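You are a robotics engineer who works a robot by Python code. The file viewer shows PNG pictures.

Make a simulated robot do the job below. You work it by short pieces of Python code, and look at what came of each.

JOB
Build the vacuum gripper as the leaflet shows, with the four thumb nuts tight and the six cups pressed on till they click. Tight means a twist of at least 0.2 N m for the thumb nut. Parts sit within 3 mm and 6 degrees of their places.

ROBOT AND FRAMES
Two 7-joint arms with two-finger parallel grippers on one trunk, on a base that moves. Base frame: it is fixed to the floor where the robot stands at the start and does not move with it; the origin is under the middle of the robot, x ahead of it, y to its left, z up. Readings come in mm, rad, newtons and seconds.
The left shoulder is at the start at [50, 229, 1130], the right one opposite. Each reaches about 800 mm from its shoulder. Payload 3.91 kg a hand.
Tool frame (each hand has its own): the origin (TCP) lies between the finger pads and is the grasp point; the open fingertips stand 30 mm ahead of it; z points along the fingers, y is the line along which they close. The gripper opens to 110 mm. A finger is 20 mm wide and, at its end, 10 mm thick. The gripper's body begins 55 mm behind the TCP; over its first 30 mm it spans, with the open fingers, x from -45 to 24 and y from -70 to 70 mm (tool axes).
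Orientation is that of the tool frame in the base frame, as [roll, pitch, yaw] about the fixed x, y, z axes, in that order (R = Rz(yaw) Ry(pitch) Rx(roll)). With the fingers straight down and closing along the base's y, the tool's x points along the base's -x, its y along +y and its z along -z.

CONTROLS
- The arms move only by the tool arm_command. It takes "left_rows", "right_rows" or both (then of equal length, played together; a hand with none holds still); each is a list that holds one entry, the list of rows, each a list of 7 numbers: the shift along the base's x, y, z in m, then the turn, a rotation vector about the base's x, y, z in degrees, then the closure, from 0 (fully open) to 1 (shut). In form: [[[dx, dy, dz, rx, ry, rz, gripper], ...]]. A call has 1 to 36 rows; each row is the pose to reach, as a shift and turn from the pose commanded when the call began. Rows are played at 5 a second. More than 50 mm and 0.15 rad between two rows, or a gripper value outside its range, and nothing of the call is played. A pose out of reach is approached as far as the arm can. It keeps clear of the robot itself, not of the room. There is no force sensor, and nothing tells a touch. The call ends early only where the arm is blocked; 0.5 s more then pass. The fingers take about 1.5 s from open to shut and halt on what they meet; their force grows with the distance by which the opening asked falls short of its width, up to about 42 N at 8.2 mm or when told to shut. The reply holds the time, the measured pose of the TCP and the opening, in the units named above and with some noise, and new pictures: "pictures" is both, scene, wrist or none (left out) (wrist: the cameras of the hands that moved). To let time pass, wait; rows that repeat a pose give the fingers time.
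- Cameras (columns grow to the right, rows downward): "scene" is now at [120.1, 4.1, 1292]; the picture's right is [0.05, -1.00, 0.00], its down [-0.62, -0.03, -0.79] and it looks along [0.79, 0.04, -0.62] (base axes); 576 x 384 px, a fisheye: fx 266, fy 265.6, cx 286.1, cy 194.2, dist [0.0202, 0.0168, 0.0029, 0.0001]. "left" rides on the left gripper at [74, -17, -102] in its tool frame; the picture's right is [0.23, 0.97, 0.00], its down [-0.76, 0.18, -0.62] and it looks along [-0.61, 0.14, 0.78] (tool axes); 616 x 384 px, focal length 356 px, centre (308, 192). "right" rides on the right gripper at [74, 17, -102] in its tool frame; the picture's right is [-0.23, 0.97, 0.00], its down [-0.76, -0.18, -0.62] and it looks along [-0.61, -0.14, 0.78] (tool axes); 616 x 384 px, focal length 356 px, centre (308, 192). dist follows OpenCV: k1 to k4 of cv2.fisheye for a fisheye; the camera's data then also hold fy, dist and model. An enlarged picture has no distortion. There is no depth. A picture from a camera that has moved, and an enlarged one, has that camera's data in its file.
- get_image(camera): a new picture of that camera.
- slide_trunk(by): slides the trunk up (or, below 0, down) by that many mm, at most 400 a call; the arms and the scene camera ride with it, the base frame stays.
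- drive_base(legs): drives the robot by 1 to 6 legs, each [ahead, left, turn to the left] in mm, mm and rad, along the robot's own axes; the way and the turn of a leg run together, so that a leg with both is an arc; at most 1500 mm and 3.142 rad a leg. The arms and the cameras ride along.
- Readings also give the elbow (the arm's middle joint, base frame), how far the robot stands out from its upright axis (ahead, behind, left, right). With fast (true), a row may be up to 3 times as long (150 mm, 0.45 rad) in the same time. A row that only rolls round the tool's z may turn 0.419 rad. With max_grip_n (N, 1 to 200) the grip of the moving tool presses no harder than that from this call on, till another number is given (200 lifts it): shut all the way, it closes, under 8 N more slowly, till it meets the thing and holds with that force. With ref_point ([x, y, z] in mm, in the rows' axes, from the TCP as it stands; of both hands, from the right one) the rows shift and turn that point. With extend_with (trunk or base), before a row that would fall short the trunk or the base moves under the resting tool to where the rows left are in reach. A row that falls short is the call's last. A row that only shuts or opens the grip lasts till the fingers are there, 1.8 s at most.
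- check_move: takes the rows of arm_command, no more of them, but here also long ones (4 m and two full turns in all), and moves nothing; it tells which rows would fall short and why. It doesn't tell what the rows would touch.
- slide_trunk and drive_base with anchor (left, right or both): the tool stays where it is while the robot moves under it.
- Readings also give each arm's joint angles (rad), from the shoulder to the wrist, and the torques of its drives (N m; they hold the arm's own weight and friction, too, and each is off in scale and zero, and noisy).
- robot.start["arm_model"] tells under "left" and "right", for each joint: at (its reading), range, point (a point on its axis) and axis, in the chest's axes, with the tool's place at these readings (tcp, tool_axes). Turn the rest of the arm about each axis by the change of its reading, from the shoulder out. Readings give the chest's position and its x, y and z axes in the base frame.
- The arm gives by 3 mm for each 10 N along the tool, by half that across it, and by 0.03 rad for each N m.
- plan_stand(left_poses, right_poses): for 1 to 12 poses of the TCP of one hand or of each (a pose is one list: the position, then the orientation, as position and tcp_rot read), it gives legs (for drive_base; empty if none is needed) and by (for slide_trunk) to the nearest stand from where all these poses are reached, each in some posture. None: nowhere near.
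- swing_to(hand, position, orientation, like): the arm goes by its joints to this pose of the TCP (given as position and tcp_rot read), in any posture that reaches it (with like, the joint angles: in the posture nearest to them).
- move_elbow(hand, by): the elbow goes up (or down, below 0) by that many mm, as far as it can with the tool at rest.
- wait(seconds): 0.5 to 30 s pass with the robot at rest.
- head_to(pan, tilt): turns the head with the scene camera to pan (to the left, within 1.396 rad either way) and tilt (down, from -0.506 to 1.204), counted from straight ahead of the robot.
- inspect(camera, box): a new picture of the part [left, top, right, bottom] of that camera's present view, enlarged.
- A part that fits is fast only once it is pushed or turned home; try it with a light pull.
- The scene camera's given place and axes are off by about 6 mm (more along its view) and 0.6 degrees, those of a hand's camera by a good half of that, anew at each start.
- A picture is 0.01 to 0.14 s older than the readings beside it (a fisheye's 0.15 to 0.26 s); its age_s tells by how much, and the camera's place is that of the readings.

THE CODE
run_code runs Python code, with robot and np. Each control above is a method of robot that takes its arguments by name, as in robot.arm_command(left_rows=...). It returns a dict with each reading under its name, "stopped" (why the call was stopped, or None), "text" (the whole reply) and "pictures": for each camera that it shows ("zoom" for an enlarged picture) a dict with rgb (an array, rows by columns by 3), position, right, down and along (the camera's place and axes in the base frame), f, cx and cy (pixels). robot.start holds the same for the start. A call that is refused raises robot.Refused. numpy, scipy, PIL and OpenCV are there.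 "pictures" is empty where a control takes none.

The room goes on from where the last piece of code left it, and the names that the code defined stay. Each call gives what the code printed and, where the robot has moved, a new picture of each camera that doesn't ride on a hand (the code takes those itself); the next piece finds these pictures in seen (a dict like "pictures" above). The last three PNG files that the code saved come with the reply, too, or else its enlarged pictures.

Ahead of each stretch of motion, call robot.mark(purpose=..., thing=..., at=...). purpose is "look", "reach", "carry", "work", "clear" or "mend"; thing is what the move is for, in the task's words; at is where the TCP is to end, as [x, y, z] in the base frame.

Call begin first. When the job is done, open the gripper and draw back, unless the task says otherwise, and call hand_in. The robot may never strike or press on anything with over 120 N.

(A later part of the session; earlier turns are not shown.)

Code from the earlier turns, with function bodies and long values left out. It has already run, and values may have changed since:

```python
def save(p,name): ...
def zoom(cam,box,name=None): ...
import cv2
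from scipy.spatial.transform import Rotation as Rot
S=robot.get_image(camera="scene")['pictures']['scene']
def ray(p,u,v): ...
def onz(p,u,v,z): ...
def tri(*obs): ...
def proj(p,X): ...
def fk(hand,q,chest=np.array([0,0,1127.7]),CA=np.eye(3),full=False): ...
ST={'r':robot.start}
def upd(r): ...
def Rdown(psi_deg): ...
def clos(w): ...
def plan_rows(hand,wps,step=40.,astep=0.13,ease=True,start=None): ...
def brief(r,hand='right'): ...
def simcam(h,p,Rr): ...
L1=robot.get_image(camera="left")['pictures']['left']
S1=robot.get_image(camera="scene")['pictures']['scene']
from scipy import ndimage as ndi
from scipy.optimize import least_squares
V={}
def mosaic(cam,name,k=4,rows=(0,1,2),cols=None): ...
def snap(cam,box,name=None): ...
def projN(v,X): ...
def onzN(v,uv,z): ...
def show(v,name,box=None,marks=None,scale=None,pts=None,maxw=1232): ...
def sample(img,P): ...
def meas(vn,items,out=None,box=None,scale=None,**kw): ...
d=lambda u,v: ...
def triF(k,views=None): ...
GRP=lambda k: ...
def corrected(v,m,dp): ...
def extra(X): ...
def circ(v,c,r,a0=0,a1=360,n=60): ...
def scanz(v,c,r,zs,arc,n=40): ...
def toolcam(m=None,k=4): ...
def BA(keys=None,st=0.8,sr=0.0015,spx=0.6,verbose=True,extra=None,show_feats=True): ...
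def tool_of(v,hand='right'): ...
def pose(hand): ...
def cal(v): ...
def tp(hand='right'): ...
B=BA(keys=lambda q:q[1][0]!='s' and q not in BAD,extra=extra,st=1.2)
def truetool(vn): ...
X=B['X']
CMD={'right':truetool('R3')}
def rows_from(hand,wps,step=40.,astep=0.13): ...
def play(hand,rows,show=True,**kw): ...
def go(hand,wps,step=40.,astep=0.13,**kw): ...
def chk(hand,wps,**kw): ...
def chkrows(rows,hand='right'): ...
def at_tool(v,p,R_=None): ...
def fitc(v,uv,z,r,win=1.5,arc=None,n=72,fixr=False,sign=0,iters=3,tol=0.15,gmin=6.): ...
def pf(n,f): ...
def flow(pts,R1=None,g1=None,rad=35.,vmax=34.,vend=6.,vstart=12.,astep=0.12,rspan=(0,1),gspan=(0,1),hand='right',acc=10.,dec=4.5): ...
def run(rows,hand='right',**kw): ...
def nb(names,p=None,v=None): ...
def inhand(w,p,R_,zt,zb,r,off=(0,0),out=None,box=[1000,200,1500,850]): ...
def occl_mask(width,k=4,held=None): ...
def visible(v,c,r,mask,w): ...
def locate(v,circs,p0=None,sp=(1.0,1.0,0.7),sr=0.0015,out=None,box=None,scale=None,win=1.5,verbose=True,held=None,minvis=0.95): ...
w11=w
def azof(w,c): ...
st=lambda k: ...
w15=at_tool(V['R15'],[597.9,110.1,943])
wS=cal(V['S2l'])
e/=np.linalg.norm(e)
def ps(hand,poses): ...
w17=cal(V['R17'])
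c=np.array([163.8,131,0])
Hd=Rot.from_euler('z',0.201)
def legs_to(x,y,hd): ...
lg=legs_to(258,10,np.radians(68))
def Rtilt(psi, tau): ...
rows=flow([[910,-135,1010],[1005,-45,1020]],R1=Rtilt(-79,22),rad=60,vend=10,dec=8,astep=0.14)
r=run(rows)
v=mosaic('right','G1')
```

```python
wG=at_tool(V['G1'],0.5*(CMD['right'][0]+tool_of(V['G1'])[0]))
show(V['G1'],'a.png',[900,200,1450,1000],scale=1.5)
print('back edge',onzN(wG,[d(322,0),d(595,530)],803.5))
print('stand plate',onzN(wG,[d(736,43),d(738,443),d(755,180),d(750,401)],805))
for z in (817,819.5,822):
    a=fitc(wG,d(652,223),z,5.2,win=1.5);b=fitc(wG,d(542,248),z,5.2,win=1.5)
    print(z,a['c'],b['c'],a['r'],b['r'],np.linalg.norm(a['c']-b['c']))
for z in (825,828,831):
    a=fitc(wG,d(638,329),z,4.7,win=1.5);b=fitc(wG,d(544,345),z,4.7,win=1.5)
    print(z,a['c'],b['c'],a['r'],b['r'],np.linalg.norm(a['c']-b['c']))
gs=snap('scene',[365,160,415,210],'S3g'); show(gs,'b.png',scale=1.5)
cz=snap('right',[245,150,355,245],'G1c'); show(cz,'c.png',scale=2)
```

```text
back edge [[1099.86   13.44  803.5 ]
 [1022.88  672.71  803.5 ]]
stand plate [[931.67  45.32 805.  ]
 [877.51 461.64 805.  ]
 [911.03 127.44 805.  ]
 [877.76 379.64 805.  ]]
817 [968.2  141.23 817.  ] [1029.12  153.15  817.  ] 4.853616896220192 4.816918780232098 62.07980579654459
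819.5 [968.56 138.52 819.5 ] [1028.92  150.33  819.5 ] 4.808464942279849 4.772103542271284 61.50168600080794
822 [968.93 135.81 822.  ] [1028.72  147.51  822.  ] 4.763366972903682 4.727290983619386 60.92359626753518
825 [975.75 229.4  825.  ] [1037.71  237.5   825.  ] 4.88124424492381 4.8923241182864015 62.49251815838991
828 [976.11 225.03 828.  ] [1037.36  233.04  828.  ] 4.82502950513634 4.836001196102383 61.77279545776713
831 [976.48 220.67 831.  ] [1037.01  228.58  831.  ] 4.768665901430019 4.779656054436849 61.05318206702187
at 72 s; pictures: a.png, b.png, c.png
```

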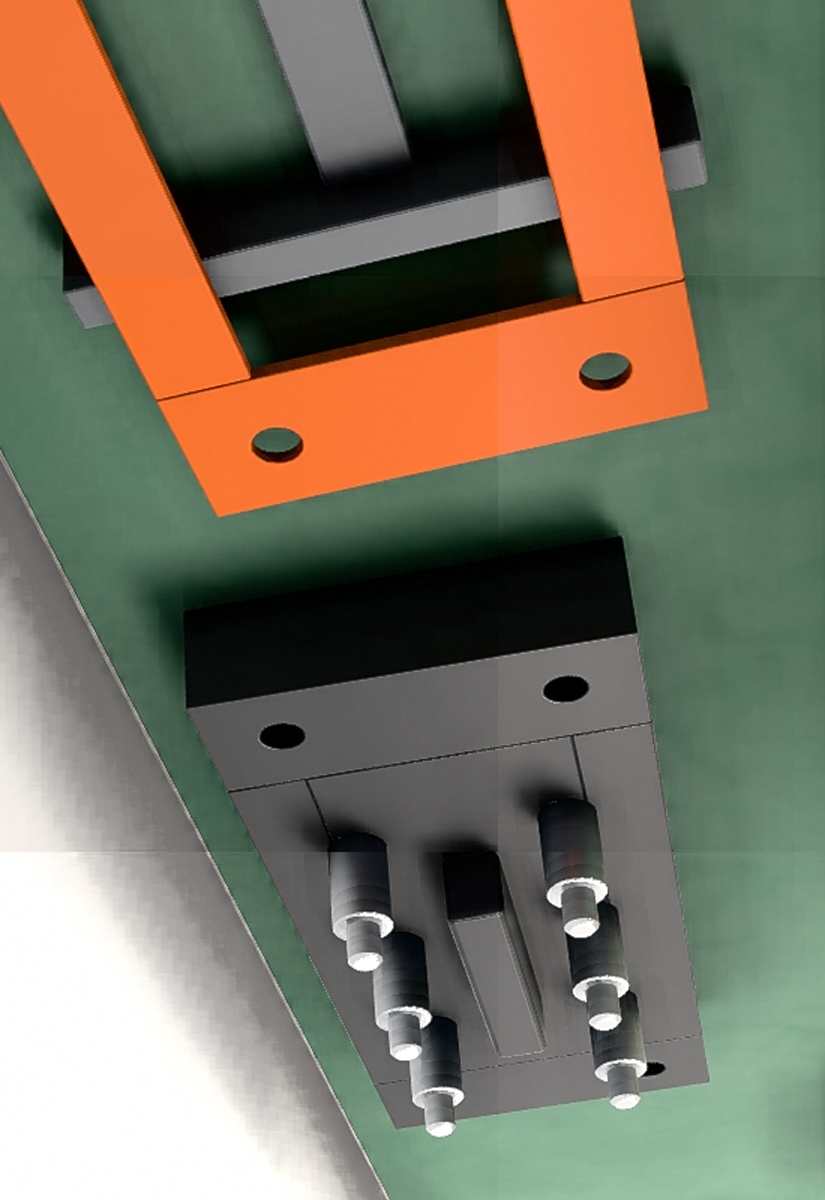

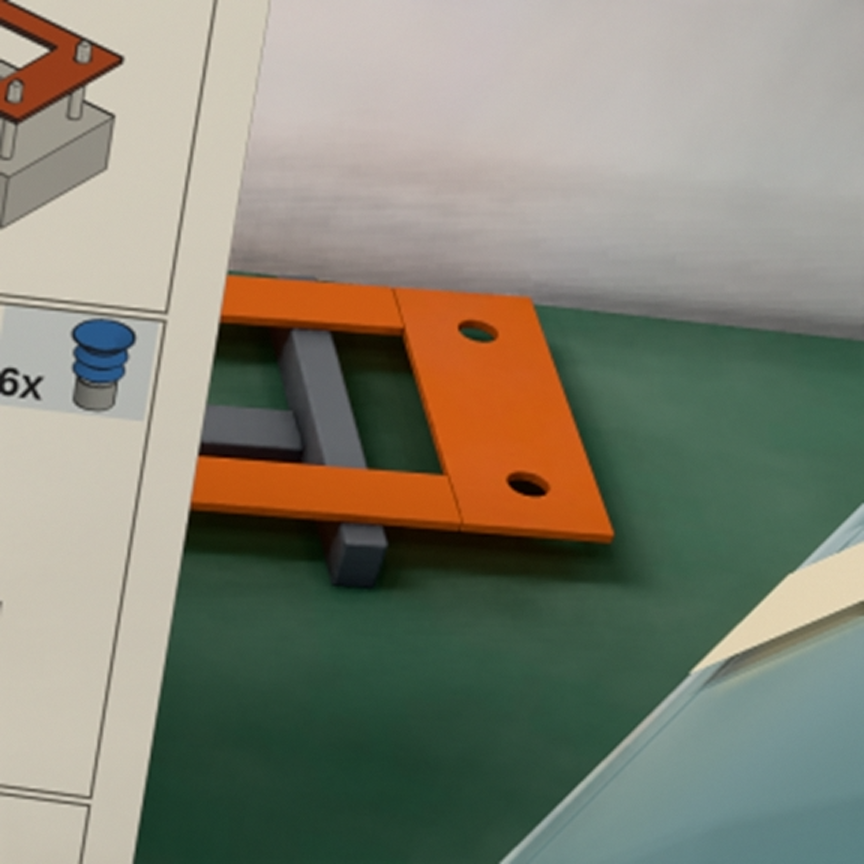

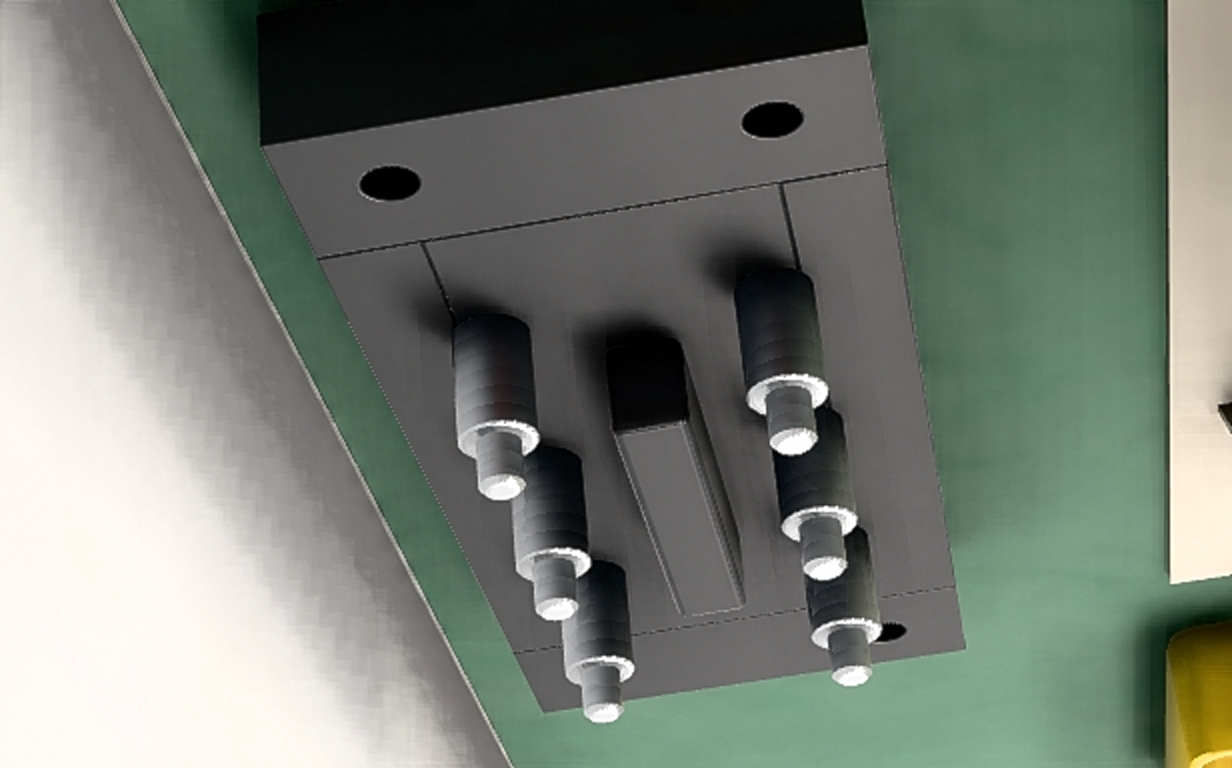

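```python
S3=robot.get_image(camera='scene')['pictures']['scene']
def asv(p,cam='scene'):
    v=dict(p);v['rgb']=np.array(p['rgb']).astype(np.uint8);v['cam']=cam
    for q in ('position','right','down','along'): v[q]=np.array(p[q],float)
    return v
show(asv(S),'a.png',[355,85,405,125],scale=12);show(asv(S1),'b.png',[360,60,410,100],scale=12);show(asv(S3),'c.png',[455,125,505,165],scale=12)
```

```text
at 72 s; pictures: a.png, b.png, c.png
```

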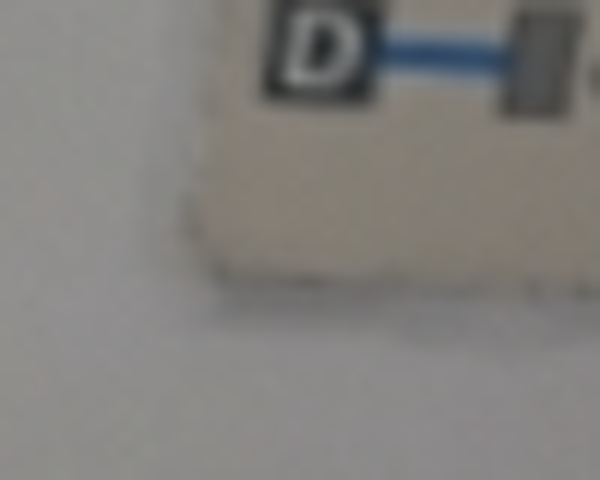

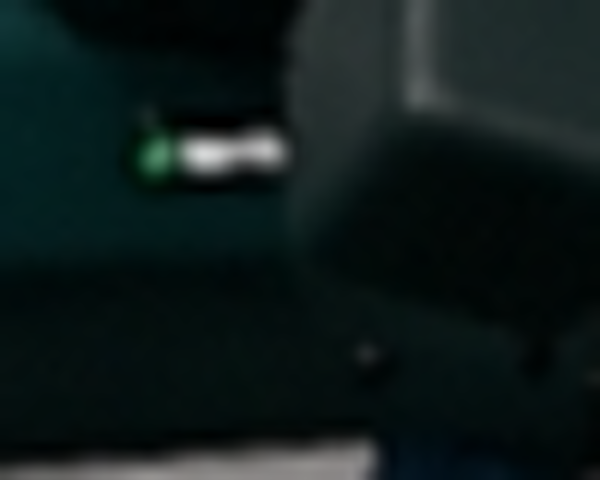

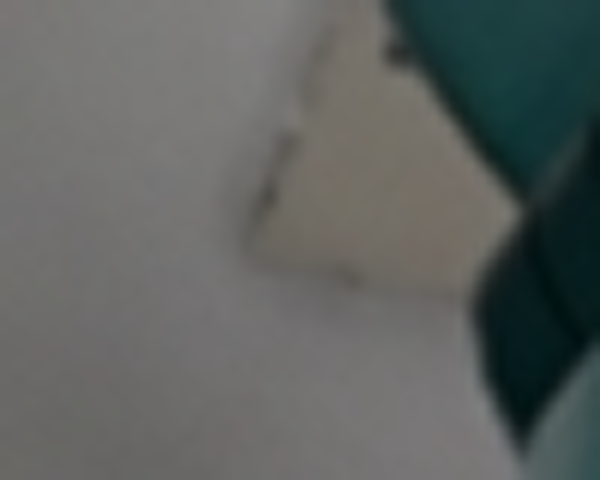

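```python
cS,cS1,cS3=[corrected(asv(q),B['M']['scene'],np.zeros(6)) for q in (S,S1,S3)]
print('corner',tri((cS,371.3,108.2),(cS3,475.8,146.7),(cS1,378,80)))
cL=corrected(asv(L1,'left'),B['M']['left'],np.zeros(6))
show(asv(L1,'left'),'a.png',[0,80,130,180],scale=7)
print('D',tri((cS,381.7,88.7),(cL,73,139.5)))
for P_ in (tri((cS,371.3,108.2),(cS3,475.8,146.7),(cS1,378,80))[0],tri((cS,381.7,88.7),(cL,73,139.5))[0]):
    print('behind table edge by',(P_[:2]-[1099.86,13.44])@[np.cos(np.radians(6.9)),np.sin(np.radians(6.9))])
```

```text
corner (array([1154.71, -304.64,  945.58]), [0.6, 0.8, 1.4])
D (array([1130.49, -329.02, 1039.78]), [0.2, 0.2])
behind table edge by 16.243242508297662
behind table edge by -10.734730592064372
at 72 s; pictures: a.png
```

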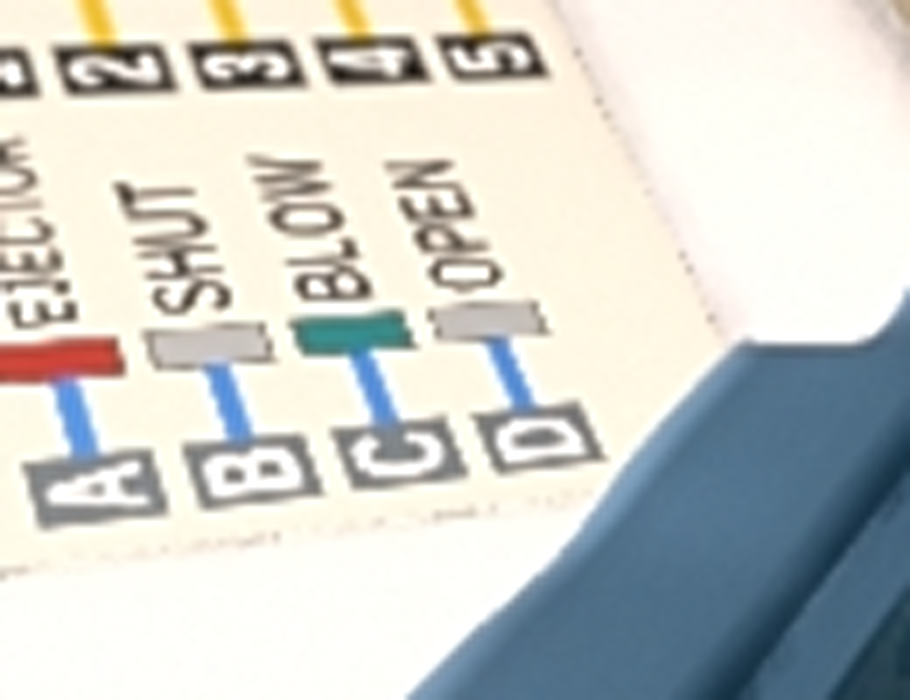

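```python
nW=np.array([np.cos(np.radians(6.9)),np.sin(np.radians(6.9))])
wall=lambda P_:(np.array(P_)[:2]-[1099.86,13.44])@nW
P_,e_=tri((cS,381.7,88.7),(cL,77.1,142.4));print(P_,e_,wall(P_))
ga=np.radians(11.07);gu=np.array([np.cos(ga),np.sin(ga),0]);gv=np.array([-np.sin(ga),np.cos(ga),0]);gc=np.array([1017.85,49.05,817])
def gfr(P_): return np.round([(P_-gc)@gu,(P_-gc)@gv,P_[2]],1)
q=lambda u,v:(900+u/1.5,200+v/1.5)
for nm,uv,z in (('corner F',q(708,408),817),('corner B',q(219,516),817),('inner F',q(583,302),817),('inner B',q(252,379),817),('bar F near',q(699,140),815),('bar F far',q(707,181),815),('bar B near',q(64,293),815),('bar B far',q(85,329),815)):
    print(nm,gfr(onzN(wG,uv,z)[0]))
for s in (0,-20,-35): print(s,'hand corner to table edge',wall(gc+gv*s+gu*70+gv*0),wall(gc+gv*(s-24)+gu*70))
```

```text
[1151.24 -336.34 1031.9 ] [2.4, 2.4] 8.989046053064783
corner F [-47.9 115.8 817. ]
corner B [ 47.7 116.  817. ]
inner F [-30.3  81.8 817. ]
inner B [ 30.1  82.1 817. ]
bar F near [-54.8  54.1 815. ]
bar F far [-54.9  63.  815. ]
bar B near [ 54.3  54.6 815. ]
bar B far [ 54.1  63.5 815. ]
0 hand corner to table edge -7.323268624698317 -5.578084757346211
-20 hand corner to table edge -5.8689487352381535 -4.1237648678862735
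-35 hand corner to table edge -4.778208818143368 -3.0330249507912623
at 72 s; pictures: none, as the robot has not moved
```

```python
GP=gc+gv*(-33)
PG=11.07-90
rows=flow([[GP[0]-4,GP[1]-8,930],[GP[0],GP[1],878]],R1=Rdown(PG),rad=30,vmax=26,vend=7,dec=4,rspan=(0,0.8))
r=run(rows)
v=mosaic('right','G2'); w=at_tool(v,CMD['right'][0])
def gpt(u,v_,z=817): return gc+gu*u+gv*v_+[0,0,z-817]
outl=np.array([gpt(u,v_) for u in (-48,-30,30,48) for v_ in np.arange(-116,117,4)])
show(v,'a.png',[0,0,2464,1152],pts=[projN(w,outl)])
snap('scene',[330,90,470,230],'tmp');show(V['tmp'],'b.png',scale=1.3)
```

```text
9 every row is in reach
t 75.1 stopped None right [1024.3   18.1  878.2] rpy deg [179.68  -0.29 -79.24] w 107.5
   q [ 1.21  1.4  -1.35  0.91 -1.54  1.44  1.97] tau [ 7.87  6.72  6.97 -0.97 -0.01 -0.03 -0.08] elbow [765.6, -127.5, 1112.7] chest z 1132.2
   cmd [1024.19   16.66  878.  ]
at 75 s; pictures: scene, a.png, b.png
```

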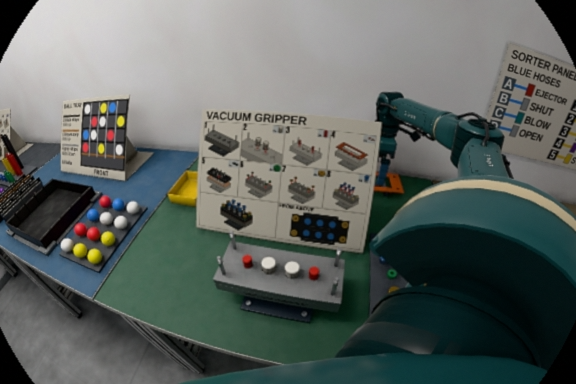

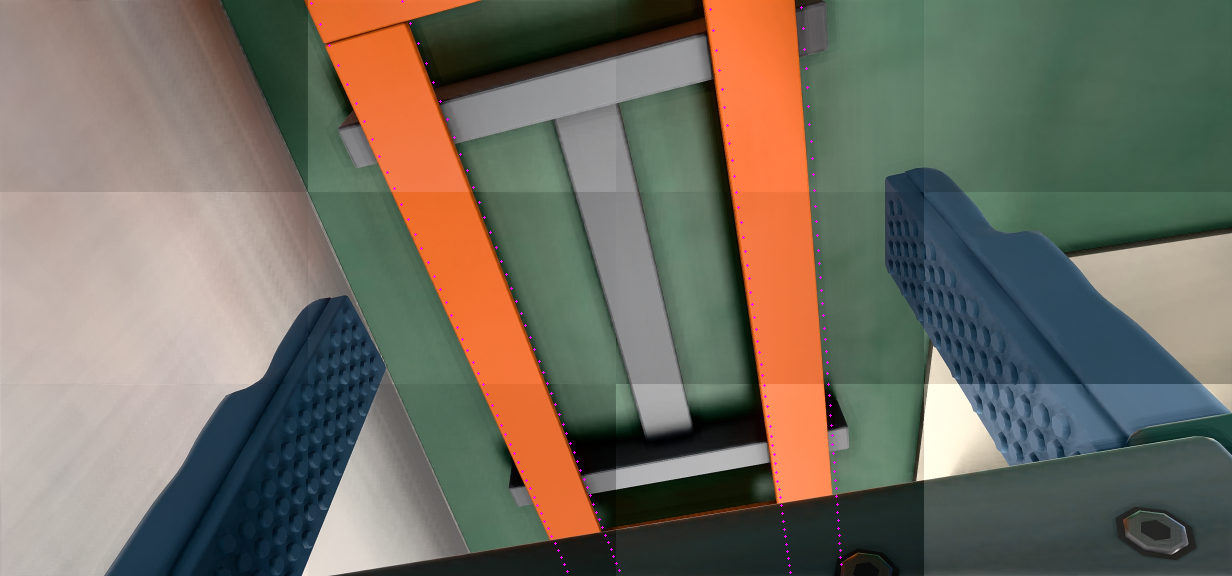

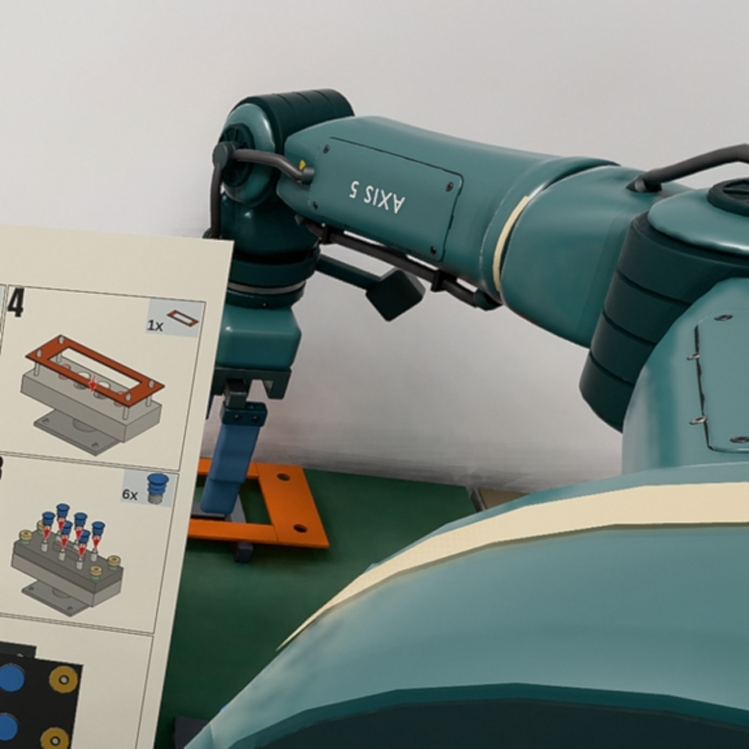

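```python
def seg_edges(w,A_,B_,win=2.5,n=24,gmin=6.,mask=None,chan=None):
    """edge points (pixels) near the projected 3D segment; search across it in the horizontal plane"""
    A_,B_=np.array(A_,float),np.array(B_,float); t=(B_-A_)/np.linalg.norm(B_-A_); nn=np.array([-t[1],t[0],0])
    s=np.linspace(-win,win,61); P=(A_+np.outer(np.linspace(0,1,n),B_-A_))[:,None,:]+s[None,:,None]*nn
    UV=projN(w,P.reshape(-1,3)).reshape(n,len(s),2)
    if 'blur' not in w: w['blur']=cv2.GaussianBlur(w['rgb'].astype(np.float32),(0,0),0.8)
    I=sample(w['blur'],UV); G=np.gradient(ndi.gaussian_filter1d(I,1.0,axis=1),axis=1)
    g=(np.linalg.norm(G,axis=2) if chan is None else np.abs(G@np.array(chan)))/np.linalg.norm(UV[:,1]-UV[:,0],axis=1)[:,None]
    H_,W_=w['rgb'].shape[:2]; out=[]
    for i in range(n):
        k=int(np.argmax(g[i]))
        if k in(0,len(s)-1) or g[i,k]<gmin: continue
        if UV[i,:,0].min()<2 or UV[i,:,1].min()<2 or UV[i,:,0].max()>W_-3 or UV[i,:,1].max()>H_-3: continue
        if mask is not None and mask[UV[i,:,1].astype(int),UV[i,:,0].astype(int)].any(): continue
        a,b,c=g[i,k-1:k+2]; o=np.clip(0.5*(a-c)/(a-2*b+c-1e-9),-1,1)
        out.append(UV[i,k]+o*(UV[i,k+1]-UV[i,k-1])/2)
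    return np.array(out).reshape(-1,2)
def place(pose_,uvz):
    x,y,z,a=pose_; uvz=np.atleast_2d(uvz).astype(float)
    return np.c_[x+uvz[:,0]*np.cos(a)-uvz[:,1]*np.sin(a),y+uvz[:,0]*np.sin(a)+uvz[:,1]*np.cos(a),z+uvz[:,2]]
def fit_obj(w,pose_,segs,wins=(3,1.0),sz=2.,mask=None,chan=None,verbose=True,gmin=6.):
    x=np.array(pose_,float); z0=x[2]
    for win in wins:
        Es=[seg_edges(w,*place(x,s_),win=win,mask=mask,chan=chan,gmin=gmin) for s_ in segs]
        def parts(x):
            o=[]
            for s_,E in zip(segs,Es):
                if len(E)==0: o.append(np.zeros(0)); continue
                A_,B_=place(x,s_); t=(B_-A_)/np.linalg.norm(B_-A_); o.append((onzN(w,E,A_[2])-A_)@np.array([-t[1],t[0],0]))
            return o
        sol=least_squares(lambda x:np.r_[np.concatenate(parts(x))/0.15,(x[2]-z0)/sz,(x[:2]-pose_[:2])/30],x,loss='soft_l1',x_scale=[1,1,1,0.01]); x=sol.x
    if verbose: print('obj',x[:3],'yaw %.2f'%np.degrees(x[3]),[('%d:%.2f'%(len(e),np.median(e)) if len(e) else '-') for e in parts(x)])
    return x,Es
GS=[[(-48,-80,0),(-48,70,0)],[(48,-80,0),(48,70,0)],[(-30,-78,0),(-30,70,0)],[(30,-78,0),(30,70,0)],[(-27,-82,0),(27,-82,0)]]
mask=occl_mask(107.5)
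gp,Es=fit_obj(w,np.r_[gc,ga],GS,mask=mask)
show(w,'a.png',[500,0,1800,1152],pts=Es,scale=0.9)
print('far inner edge',gfr(onzN(w,d(690,517),817)[0]))
```

```text
obj [1019.54   46.86  816.48] yaw 11.03 ['21:0.04', '24:-0.11', '22:-0.12', '24:0.53', '4:0.00']
far inner edge [  0.3  78.1 817. ]
at 75 s; pictures: a.png
```

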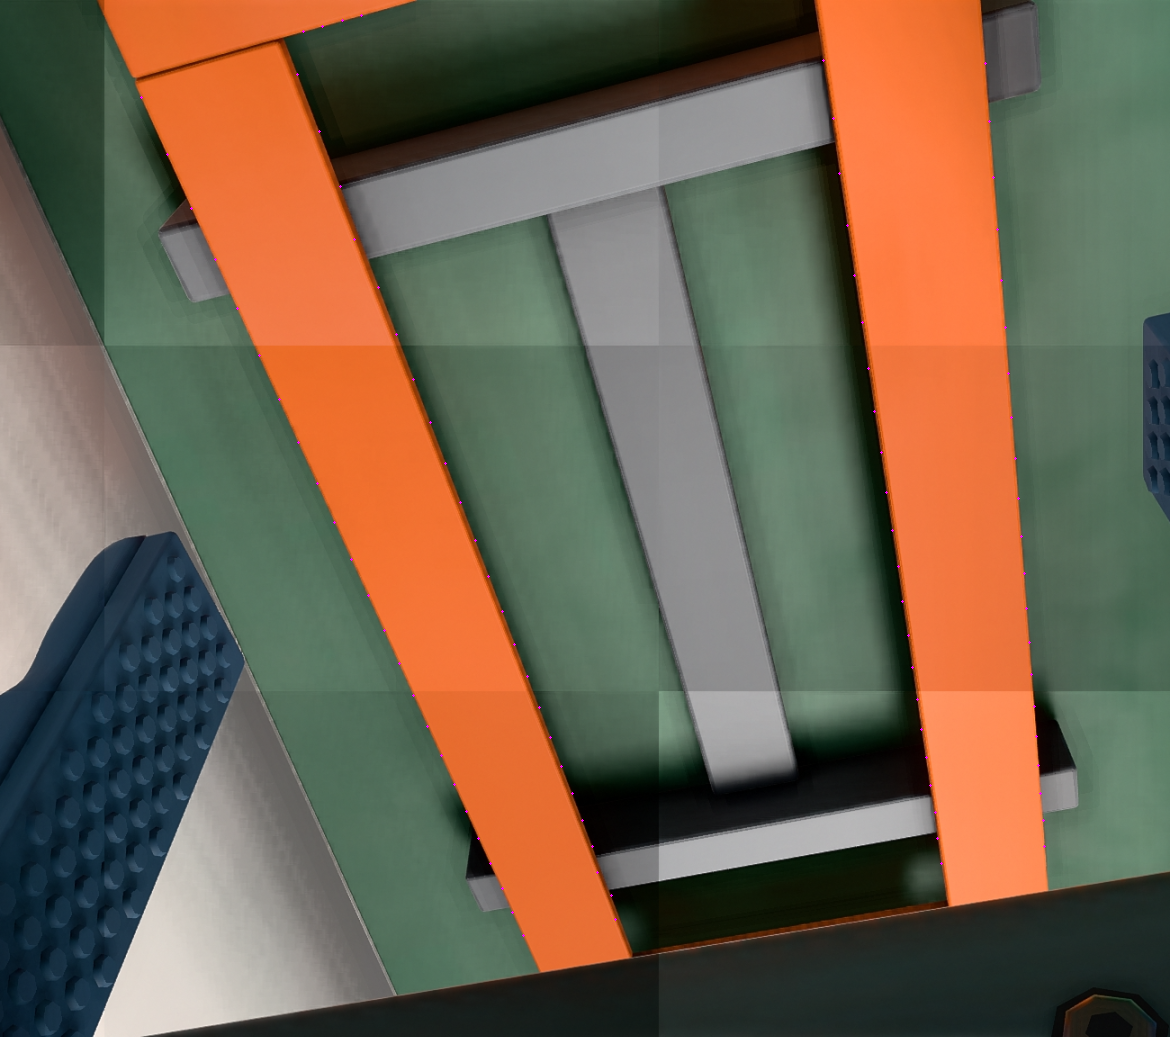

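```python
GP=place(gp,(0,-39,0))[0]
r=go('right',[dict(p=[GP[0],GP[1],862],R=Rdown(np.degrees(gp[3])-90),n=2),dict(p=[GP[0],GP[1],840.5],step=7.5)])
r=play('right',[[0,0,0,0,0,0,1.0]],max_grip_n=28)
v=mosaic('right','G3'); w=at_tool(v,CMD['right'][0])
mask=occl_mask(r['right_width'])
GS=[[(-48,-88,0),(-48,20,0)],[(48,-88,0),(48,20,0)],[(-30,-80,0),(-30,20,0)],[(-27,-82,0),(27,-82,0)]]
gp3,Es=fit_obj(w,gp,GS,mask=mask)
show(w,'a.png',[300,0,2100,1152],pts=Es)
```

```text
t 76.5 stopped None right [1026.3    9.5  840.1] rpy deg [179.68  -0.52 -79.13] w 107.5
   q [ 1.12  1.36 -1.37  0.84 -1.48  1.34  1.92] tau [ 7.43  7.44  6.64 -1.37  0.01 -0.06 -0.05] elbow [767.5, -119.8, 1099.9] chest z 1132.2
   cmd [1027.      8.58  840.5 ]
t 77.3 stopped None right [1026.3    9.5  840.1] rpy deg [179.62  -0.34 -79.18] w 95.0
   q [ 1.12  1.36 -1.37  0.84 -1.48  1.34  1.92] tau [ 7.45  7.26  6.6  -1.27 -0.03 -0.01 -0.06] elbow [767.5, -119.8, 1099.9] chest z 1132.2
   cmd [1027.      8.58  840.5 ]
obj [1019.61   46.51  816.52] yaw 10.98 ['16:0.09', '18:0.02', '24:-0.12', '24:-0.00']
at 77 s; pictures: scene, a.png
```

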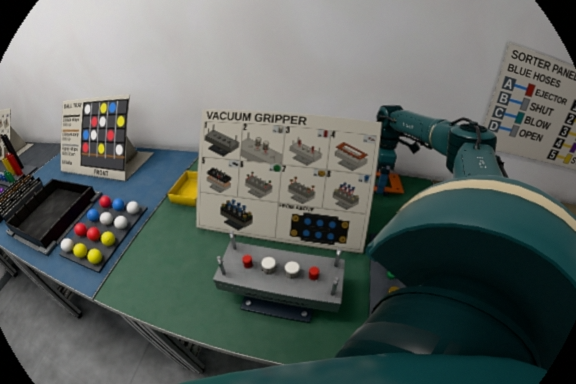

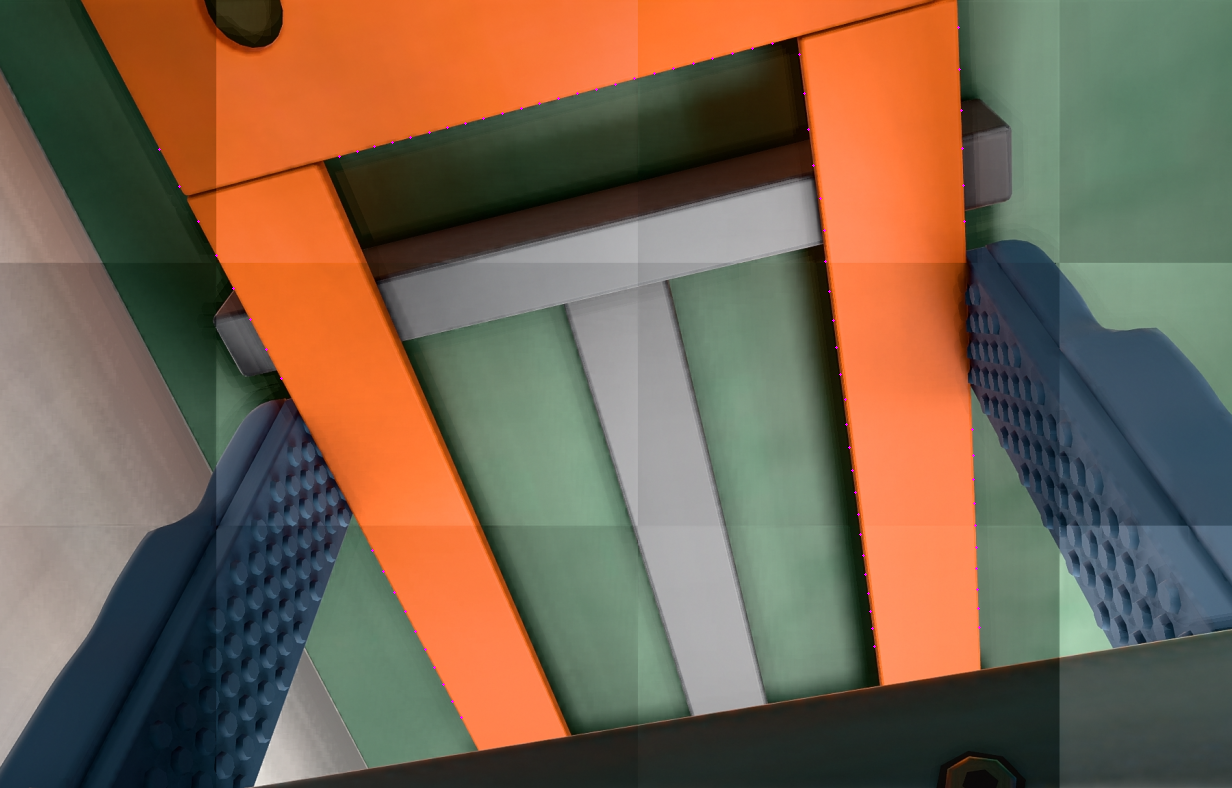

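```python
hh=place(gp3,(31,-100,0))[0]; f=fitc(w,hh,gp3[2],4.8,arc=(10,190),win=1.2); pf('hole',f); print('model',hh)
p3=CMD['right'][0].copy(); R3_=tool_of(V['G3'])[1]
robot.mark(purpose="carry",thing="gasket",at=[596,133,905])
r=go('right',[dict(p=p3+[-2,0,12],n=2),dict(p=p3+[-12,-12,62],step=20)])
v=mosaic('right','G4',cols=(0,1,2))
a=cv2.cvtColor(V['G3']['rgb'],cv2.COLOR_RGB2GRAY);
w=at_tool(v,CMD['right'][0]); 
gp4,Es=fit_obj(w,gp3+np.r_[CMD['right'][0]-p3,0],GS,mask=mask)
print('moved in hand',gp4[:3]-gp3[:3]-(CMD['right'][0]-p3))
show(w,'a.png',[300,0,1848,1152],pts=Es)
snap('scene',[350,130,440,220],'tmp');show(V['tmp'],'b.png',scale=1.3)
```

```text
hole (array([1068.5 ,  -45.63,  816.52]), 'r 4.16 inl 0.97 rms 0.05')
model [1069.09  -45.76  816.52]
t 78.8 stopped None right [1014.6   -3.6  902.3] rpy deg [179.68  -0.4  -79.3 ] w 95.0
   q [ 1.21  1.49 -1.31  1.01 -1.55  1.48  1.98] tau [ 6.97  5.98  7.55 -1.12 -0.02  0.03 -0.13] elbow [758.9, -152.6, 1121.4] chest z 1132.2
   cmd [1015.     -3.42  902.5 ]
obj [1007.52   34.48  878.6 ] yaw 11.07 ['16:0.04', '18:0.03', '24:-0.11', '24:-0.00']
moved in hand [-0.09 -0.03  0.08]
at 79 s; pictures: scene, a.png, b.png
```

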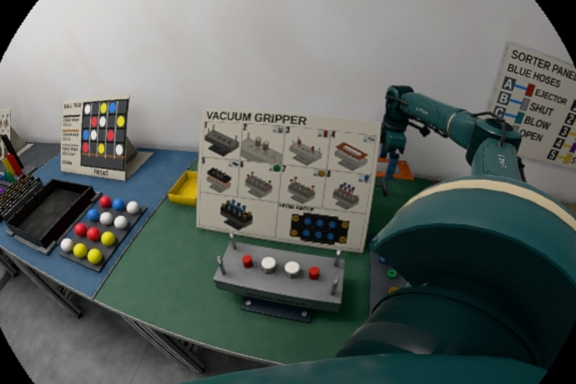

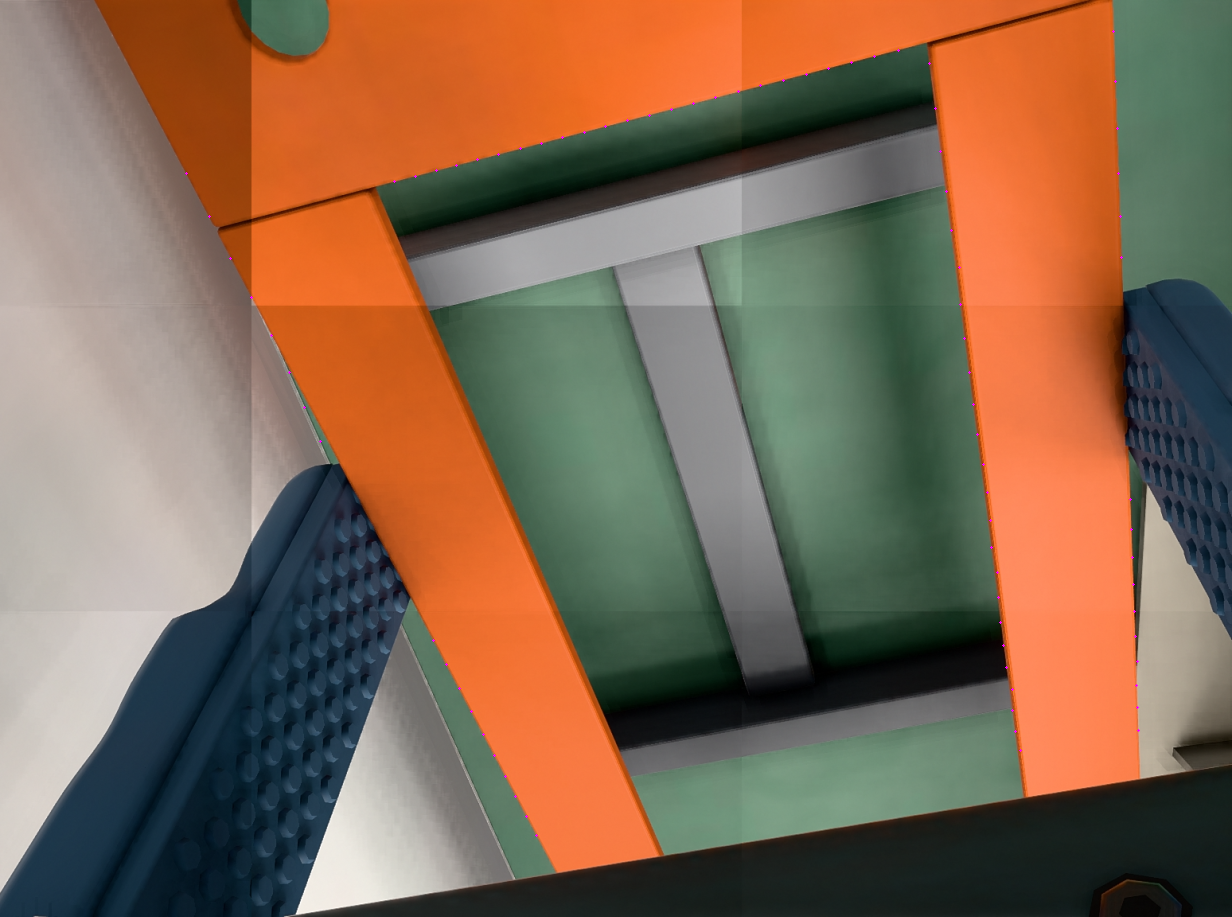

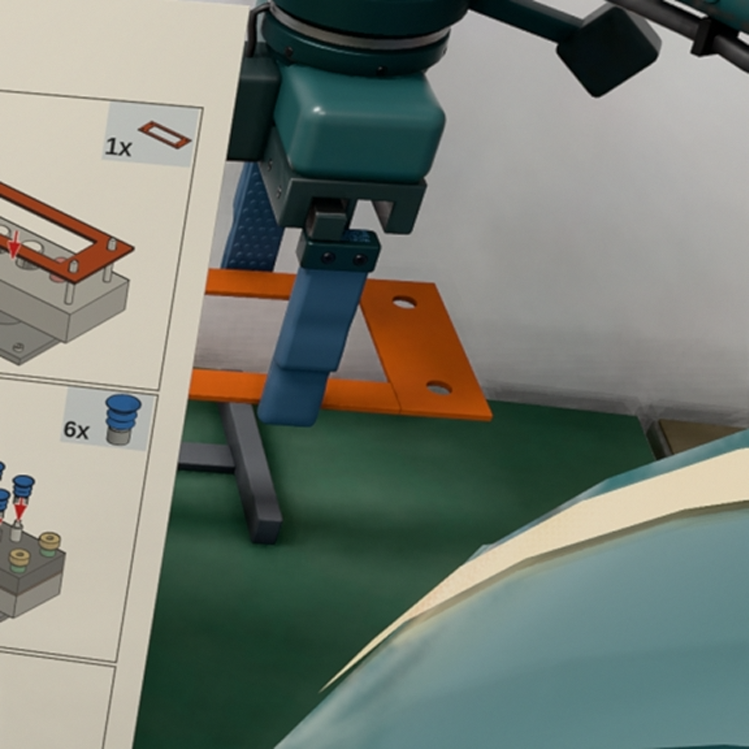

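```python
fa=snap('scene',[365,70,505,190],'S4f'); wf=cal(fa); rd=ST['r']
pfk,Rfk,J,Ax=fk('right',rd['right_joint angles'],np.array(rd['chest position']),np.array(rd['chest axes']).T,full=True)
print(pfk,J)
E_,W_=J[3],J[5]; dv=(E_-W_)/np.linalg.norm(E_-W_); up=np.array([0,0,1.])-dv*dv[2];up/=np.linalg.norm(up)
pts=[projN(wf,np.array([W_+dv*s+up*h for s in range(0,301,25)])) for h in (0,-30,-50,-70,40)]
show(fa,'a.png',pts=pts,scale=2)
tl=snap('scene',[190,95,250,155],'S4l');tr=snap('scene',[340,100,400,160],'S4r');show(tl,'b.png');show(tr,'c.png')
```

```text
[1014.79   -2.44  903.15] [[ 408.93  -18.34 1132.18]
 [ 465.89  -48.38 1132.17]
 [ 551.19  -85.31 1129.47]
 [ 758.15 -153.17 1121.32]
 [ 848.2  -115.68 1112.66]
 [1015.85   -0.91 1093.14]
 [1015.53   -1.35 1038.15]]
at 79 s; pictures: a.png, b.png, c.png
```

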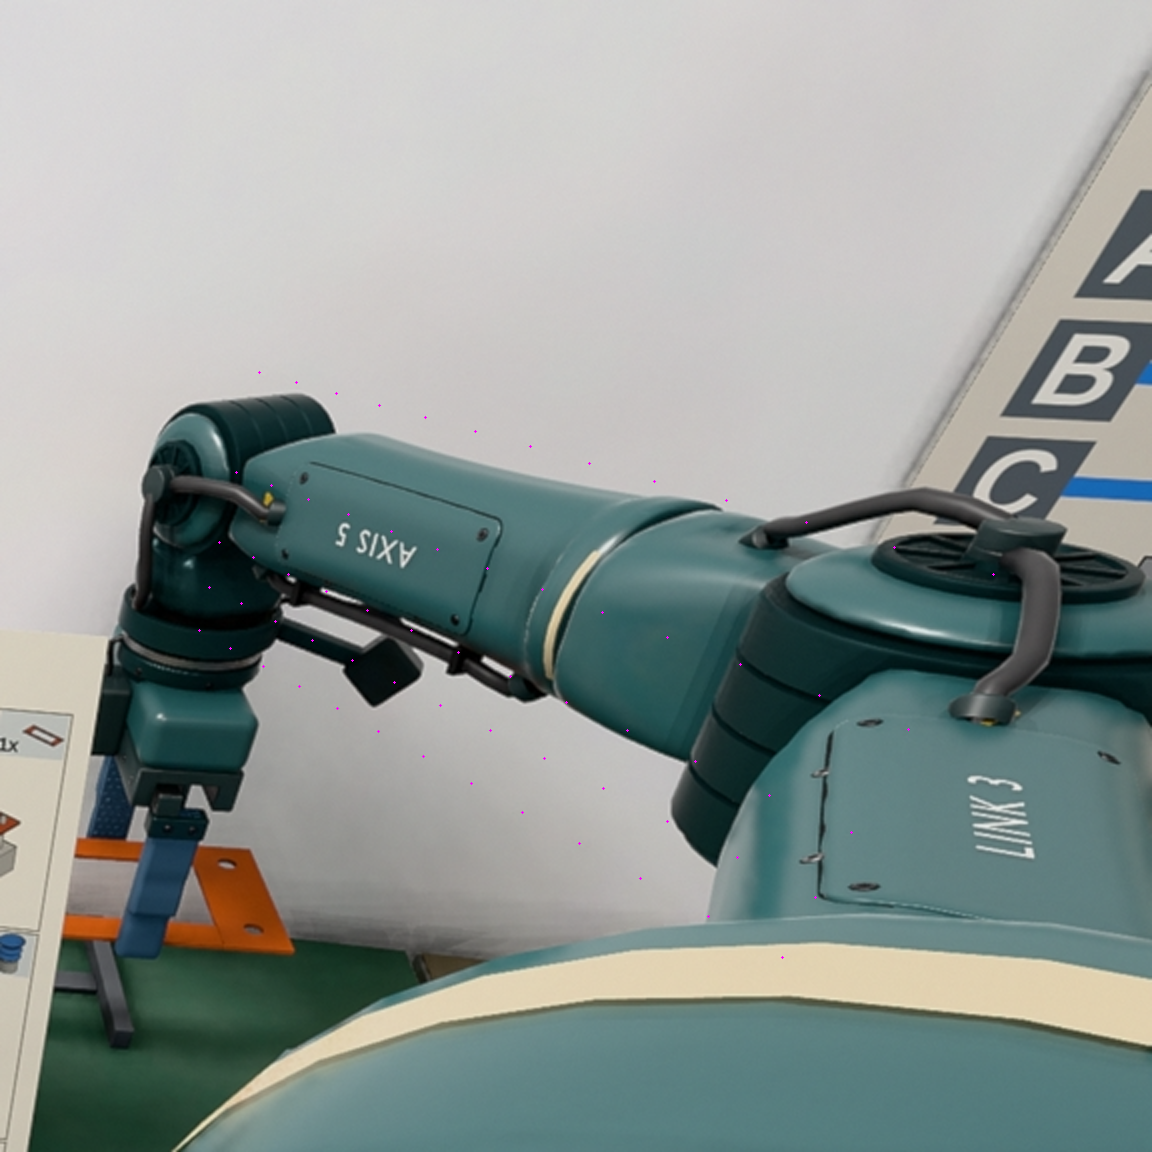

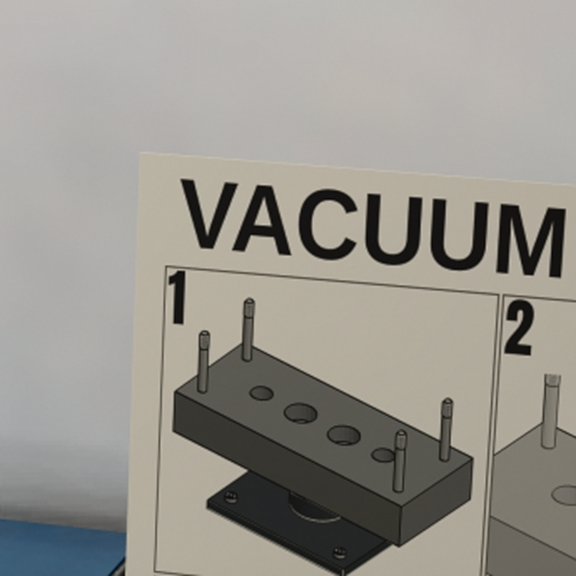

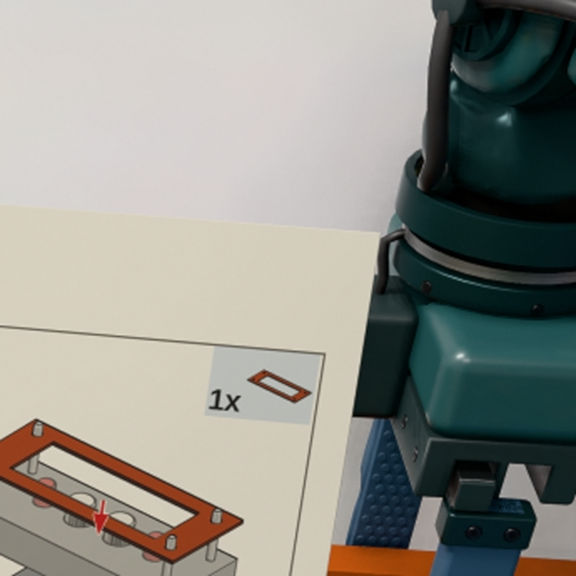

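```python
print('TL',tri((cal(V['S4l']),139,152),(wS,103/1.5,277/1.5)))
print('TR',tri((cal(V['S4r']),379,233),(wS,777/1.5,214/1.5)), tri((cal(V['S4r']),379,233),(wS,777/1.5,214/1.5),(cS,286.5,97.3)))
# side edge seen by the hand camera in G1: back-project on the vertical plane of the right edge
for uv in (d(1187,2),d(1147,330),d(1160,200)):
    o,dv=ray(wG,*uv); print(o+dv*((np.array([740,24,806])-o)@e)/(dv@e))
# rib hypotenuse
r0=onzN(wG,d(755,180),805)[0]
for uv in (d(880,345),d(972,470)):
    o,dv=ray(wG,*uv); print('rib',o+dv*((r0-o)@e)/(dv@e))
```

```text
TL (array([ 825.63,  449.04, 1069.1 ]), [0.1, 0.1])
TR (array([ 870.76,   41.68, 1072.27]), [0.3, 0.3]) (array([ 922.04,   36.16, 1051.45]), [3.0, 3.0, 2.3])
[754.44  25.91 829.69]
[834.79  36.56 975.13]
[808.67  33.1  926.14]
rib [876.72 122.89 918.74]
rib [858.15 120.43 983.46]
at 79 s; pictures: none, as the robot has not moved
```

```python
# gasket in the tool frame (from the last picture)
p4=CMD['right'][0].copy();R4_=tool_of(V['G4'])[1]
G_in=(R4_.inv().apply(gp4[:3]-p4),R4_.inv()*Rot.from_euler('z',gp4[3]))
print(G_in[0],G_in[1].as_euler('xyz',degrees=True))
rows=flow([[1005,-188,975],[790,-188,1000],[700,-20,1000]],R1=Rdown(-64),rad=60,vmax=32,vend=12,dec=8,rspan=(0.55,1))
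r=run(rows)
def fixcmd():
    r=ST['r']; p,R_=pose('right'); CMD['right']=(0.5*(p+np.array(r['right_position'])),Rdown(R_.as_euler('xyz',degrees=True)[2]))
    print('cmd reset',CMD['right'][0],CMD['right'][1].as_euler('xyz',degrees=True))
lg=legs_to(150,270,np.radians(30)); print(lg)
r=upd(robot.drive_base(legs=lg)); print(r['text']); fixcmd()
```

```text
[-38.77   0.09  23.67] [-179.66    0.4   -90.28]
20 every row is in reach
t 83.3 stopped None right [ 697.7  -18.6 1001.1] rpy deg [179.85  -0.46 -64.52] w 95.0
   q [ 1.24  2.2  -1.11  2.46 -1.31  1.55  2.51] tau [-0.25  3.98  6.8  -2.25  0.1  -0.09 -0.11] elbow [624.9, -310.0, 1196.3] chest z 1131.9
   cmd [ 700.  -20. 1000.]
[[124.16505117597907, 242.4442320380974, -0.5674012244017012]]
t: 86.1
left_position: [271.3, 671.4, 1100.2]
left_tcp_rot: [-2.232, -0.033, -2.624]
left_width: 110.0
left_joint angles: [1.593, 1.689, -1.297, 2.084, -0.597, 1.438, -2.651]
left_joint torques: [5.23, 0.12, 3.7, -0.4, 0.49, -0.3, 0.0]
left_elbow: [-86.4, 753.8, 1138.0]
right_position: [522.9, -6.6, 1000.7]
right_tcp_rot: [3.139, -0.009, -1.694]
right_width: 95.0
right_joint angles: [1.244, 2.204, -1.114, 2.461, -1.307, 1.548, 2.508]
right_joint torques: [-0.79, 3.87, 6.55, -2.31, 0.02, -0.1, -0.13]
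right_elbow: [304.3, -208.5, 1193.8]
trunk travel left (down, up): [-352.0, 151.0]
robot x, y, heading: [149.2, 267.9, 0.519]
stands out: [351.0, 295.0, 598.0, 555.0]
chest position: [154.1, 269.1, 1132.0]
chest axes: [[0.8688, 0.4951, 0.0002], [-0.4951, 0.8688, 0.0002], [-0.0001, -0.0003, 1.0]]
head pan, tilt: [-0.749, 0.7]
cmd reset [ 521.49   -5.94 1000.78] [180.     0.   -96.97]
at 86 s; pictures: scene
```

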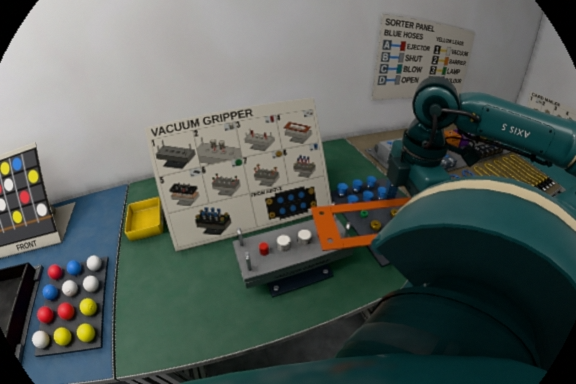

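```python
BC=np.array([591.45,171.06,879.4]);BA_=np.radians(6.9)
def tool_for(obj_in,center,yaw,Rtool_tilt=None):
    """level tool pose that puts the held object at center/yaw"""
    psi=np.degrees(yaw)-( (Rdown(0)*obj_in[1]).as_euler('xyz',degrees=True)[2])
    R_=Rdown(psi); return np.array(center)-R_.apply(obj_in[0]),R_,psi
T,Rt_,psi=tool_for(G_in,[BC[0],BC[1],943.5],BA_); print(T,psi)
robot.mark(purpose="carry",thing="gasket",at=[T[0],T[1],912])
r=run(flow([[T[0],T[1],1000],T],R1=Rt_,rad=20,vmax=28,rspan=(0,0.8)))
v=mosaic('right','G5'); w=at_tool(v,CMD['right'][0])
show(w,'a.png',[0,0,2464,1152],marks={k:projN(w,X[k])[0] for k in X if k[0] in 'hs'})
snap('scene',[215,190,375,310],'tmp');show(V['tmp'],'b.png',scale=1.6)
```

```text
[596.01 132.55 967.17] -83.38112546261287
9 every row is in reach
t 88.3 stopped None right [596.2 132.  967.6] rpy deg [-179.79   -0.69  -83.54] w 95.0
   q [ 1.05  1.47 -0.93  2.29 -1.54  1.7   2.77] tau [ 6.05  5.58  7.49 -0.63 -0.03 -0.12 -0.11] elbow [502.4, -148.3, 1120.0] chest z 1132.0
   cmd [596.01 132.55 967.17]
at 88 s; pictures: scene, a.png, b.png
```

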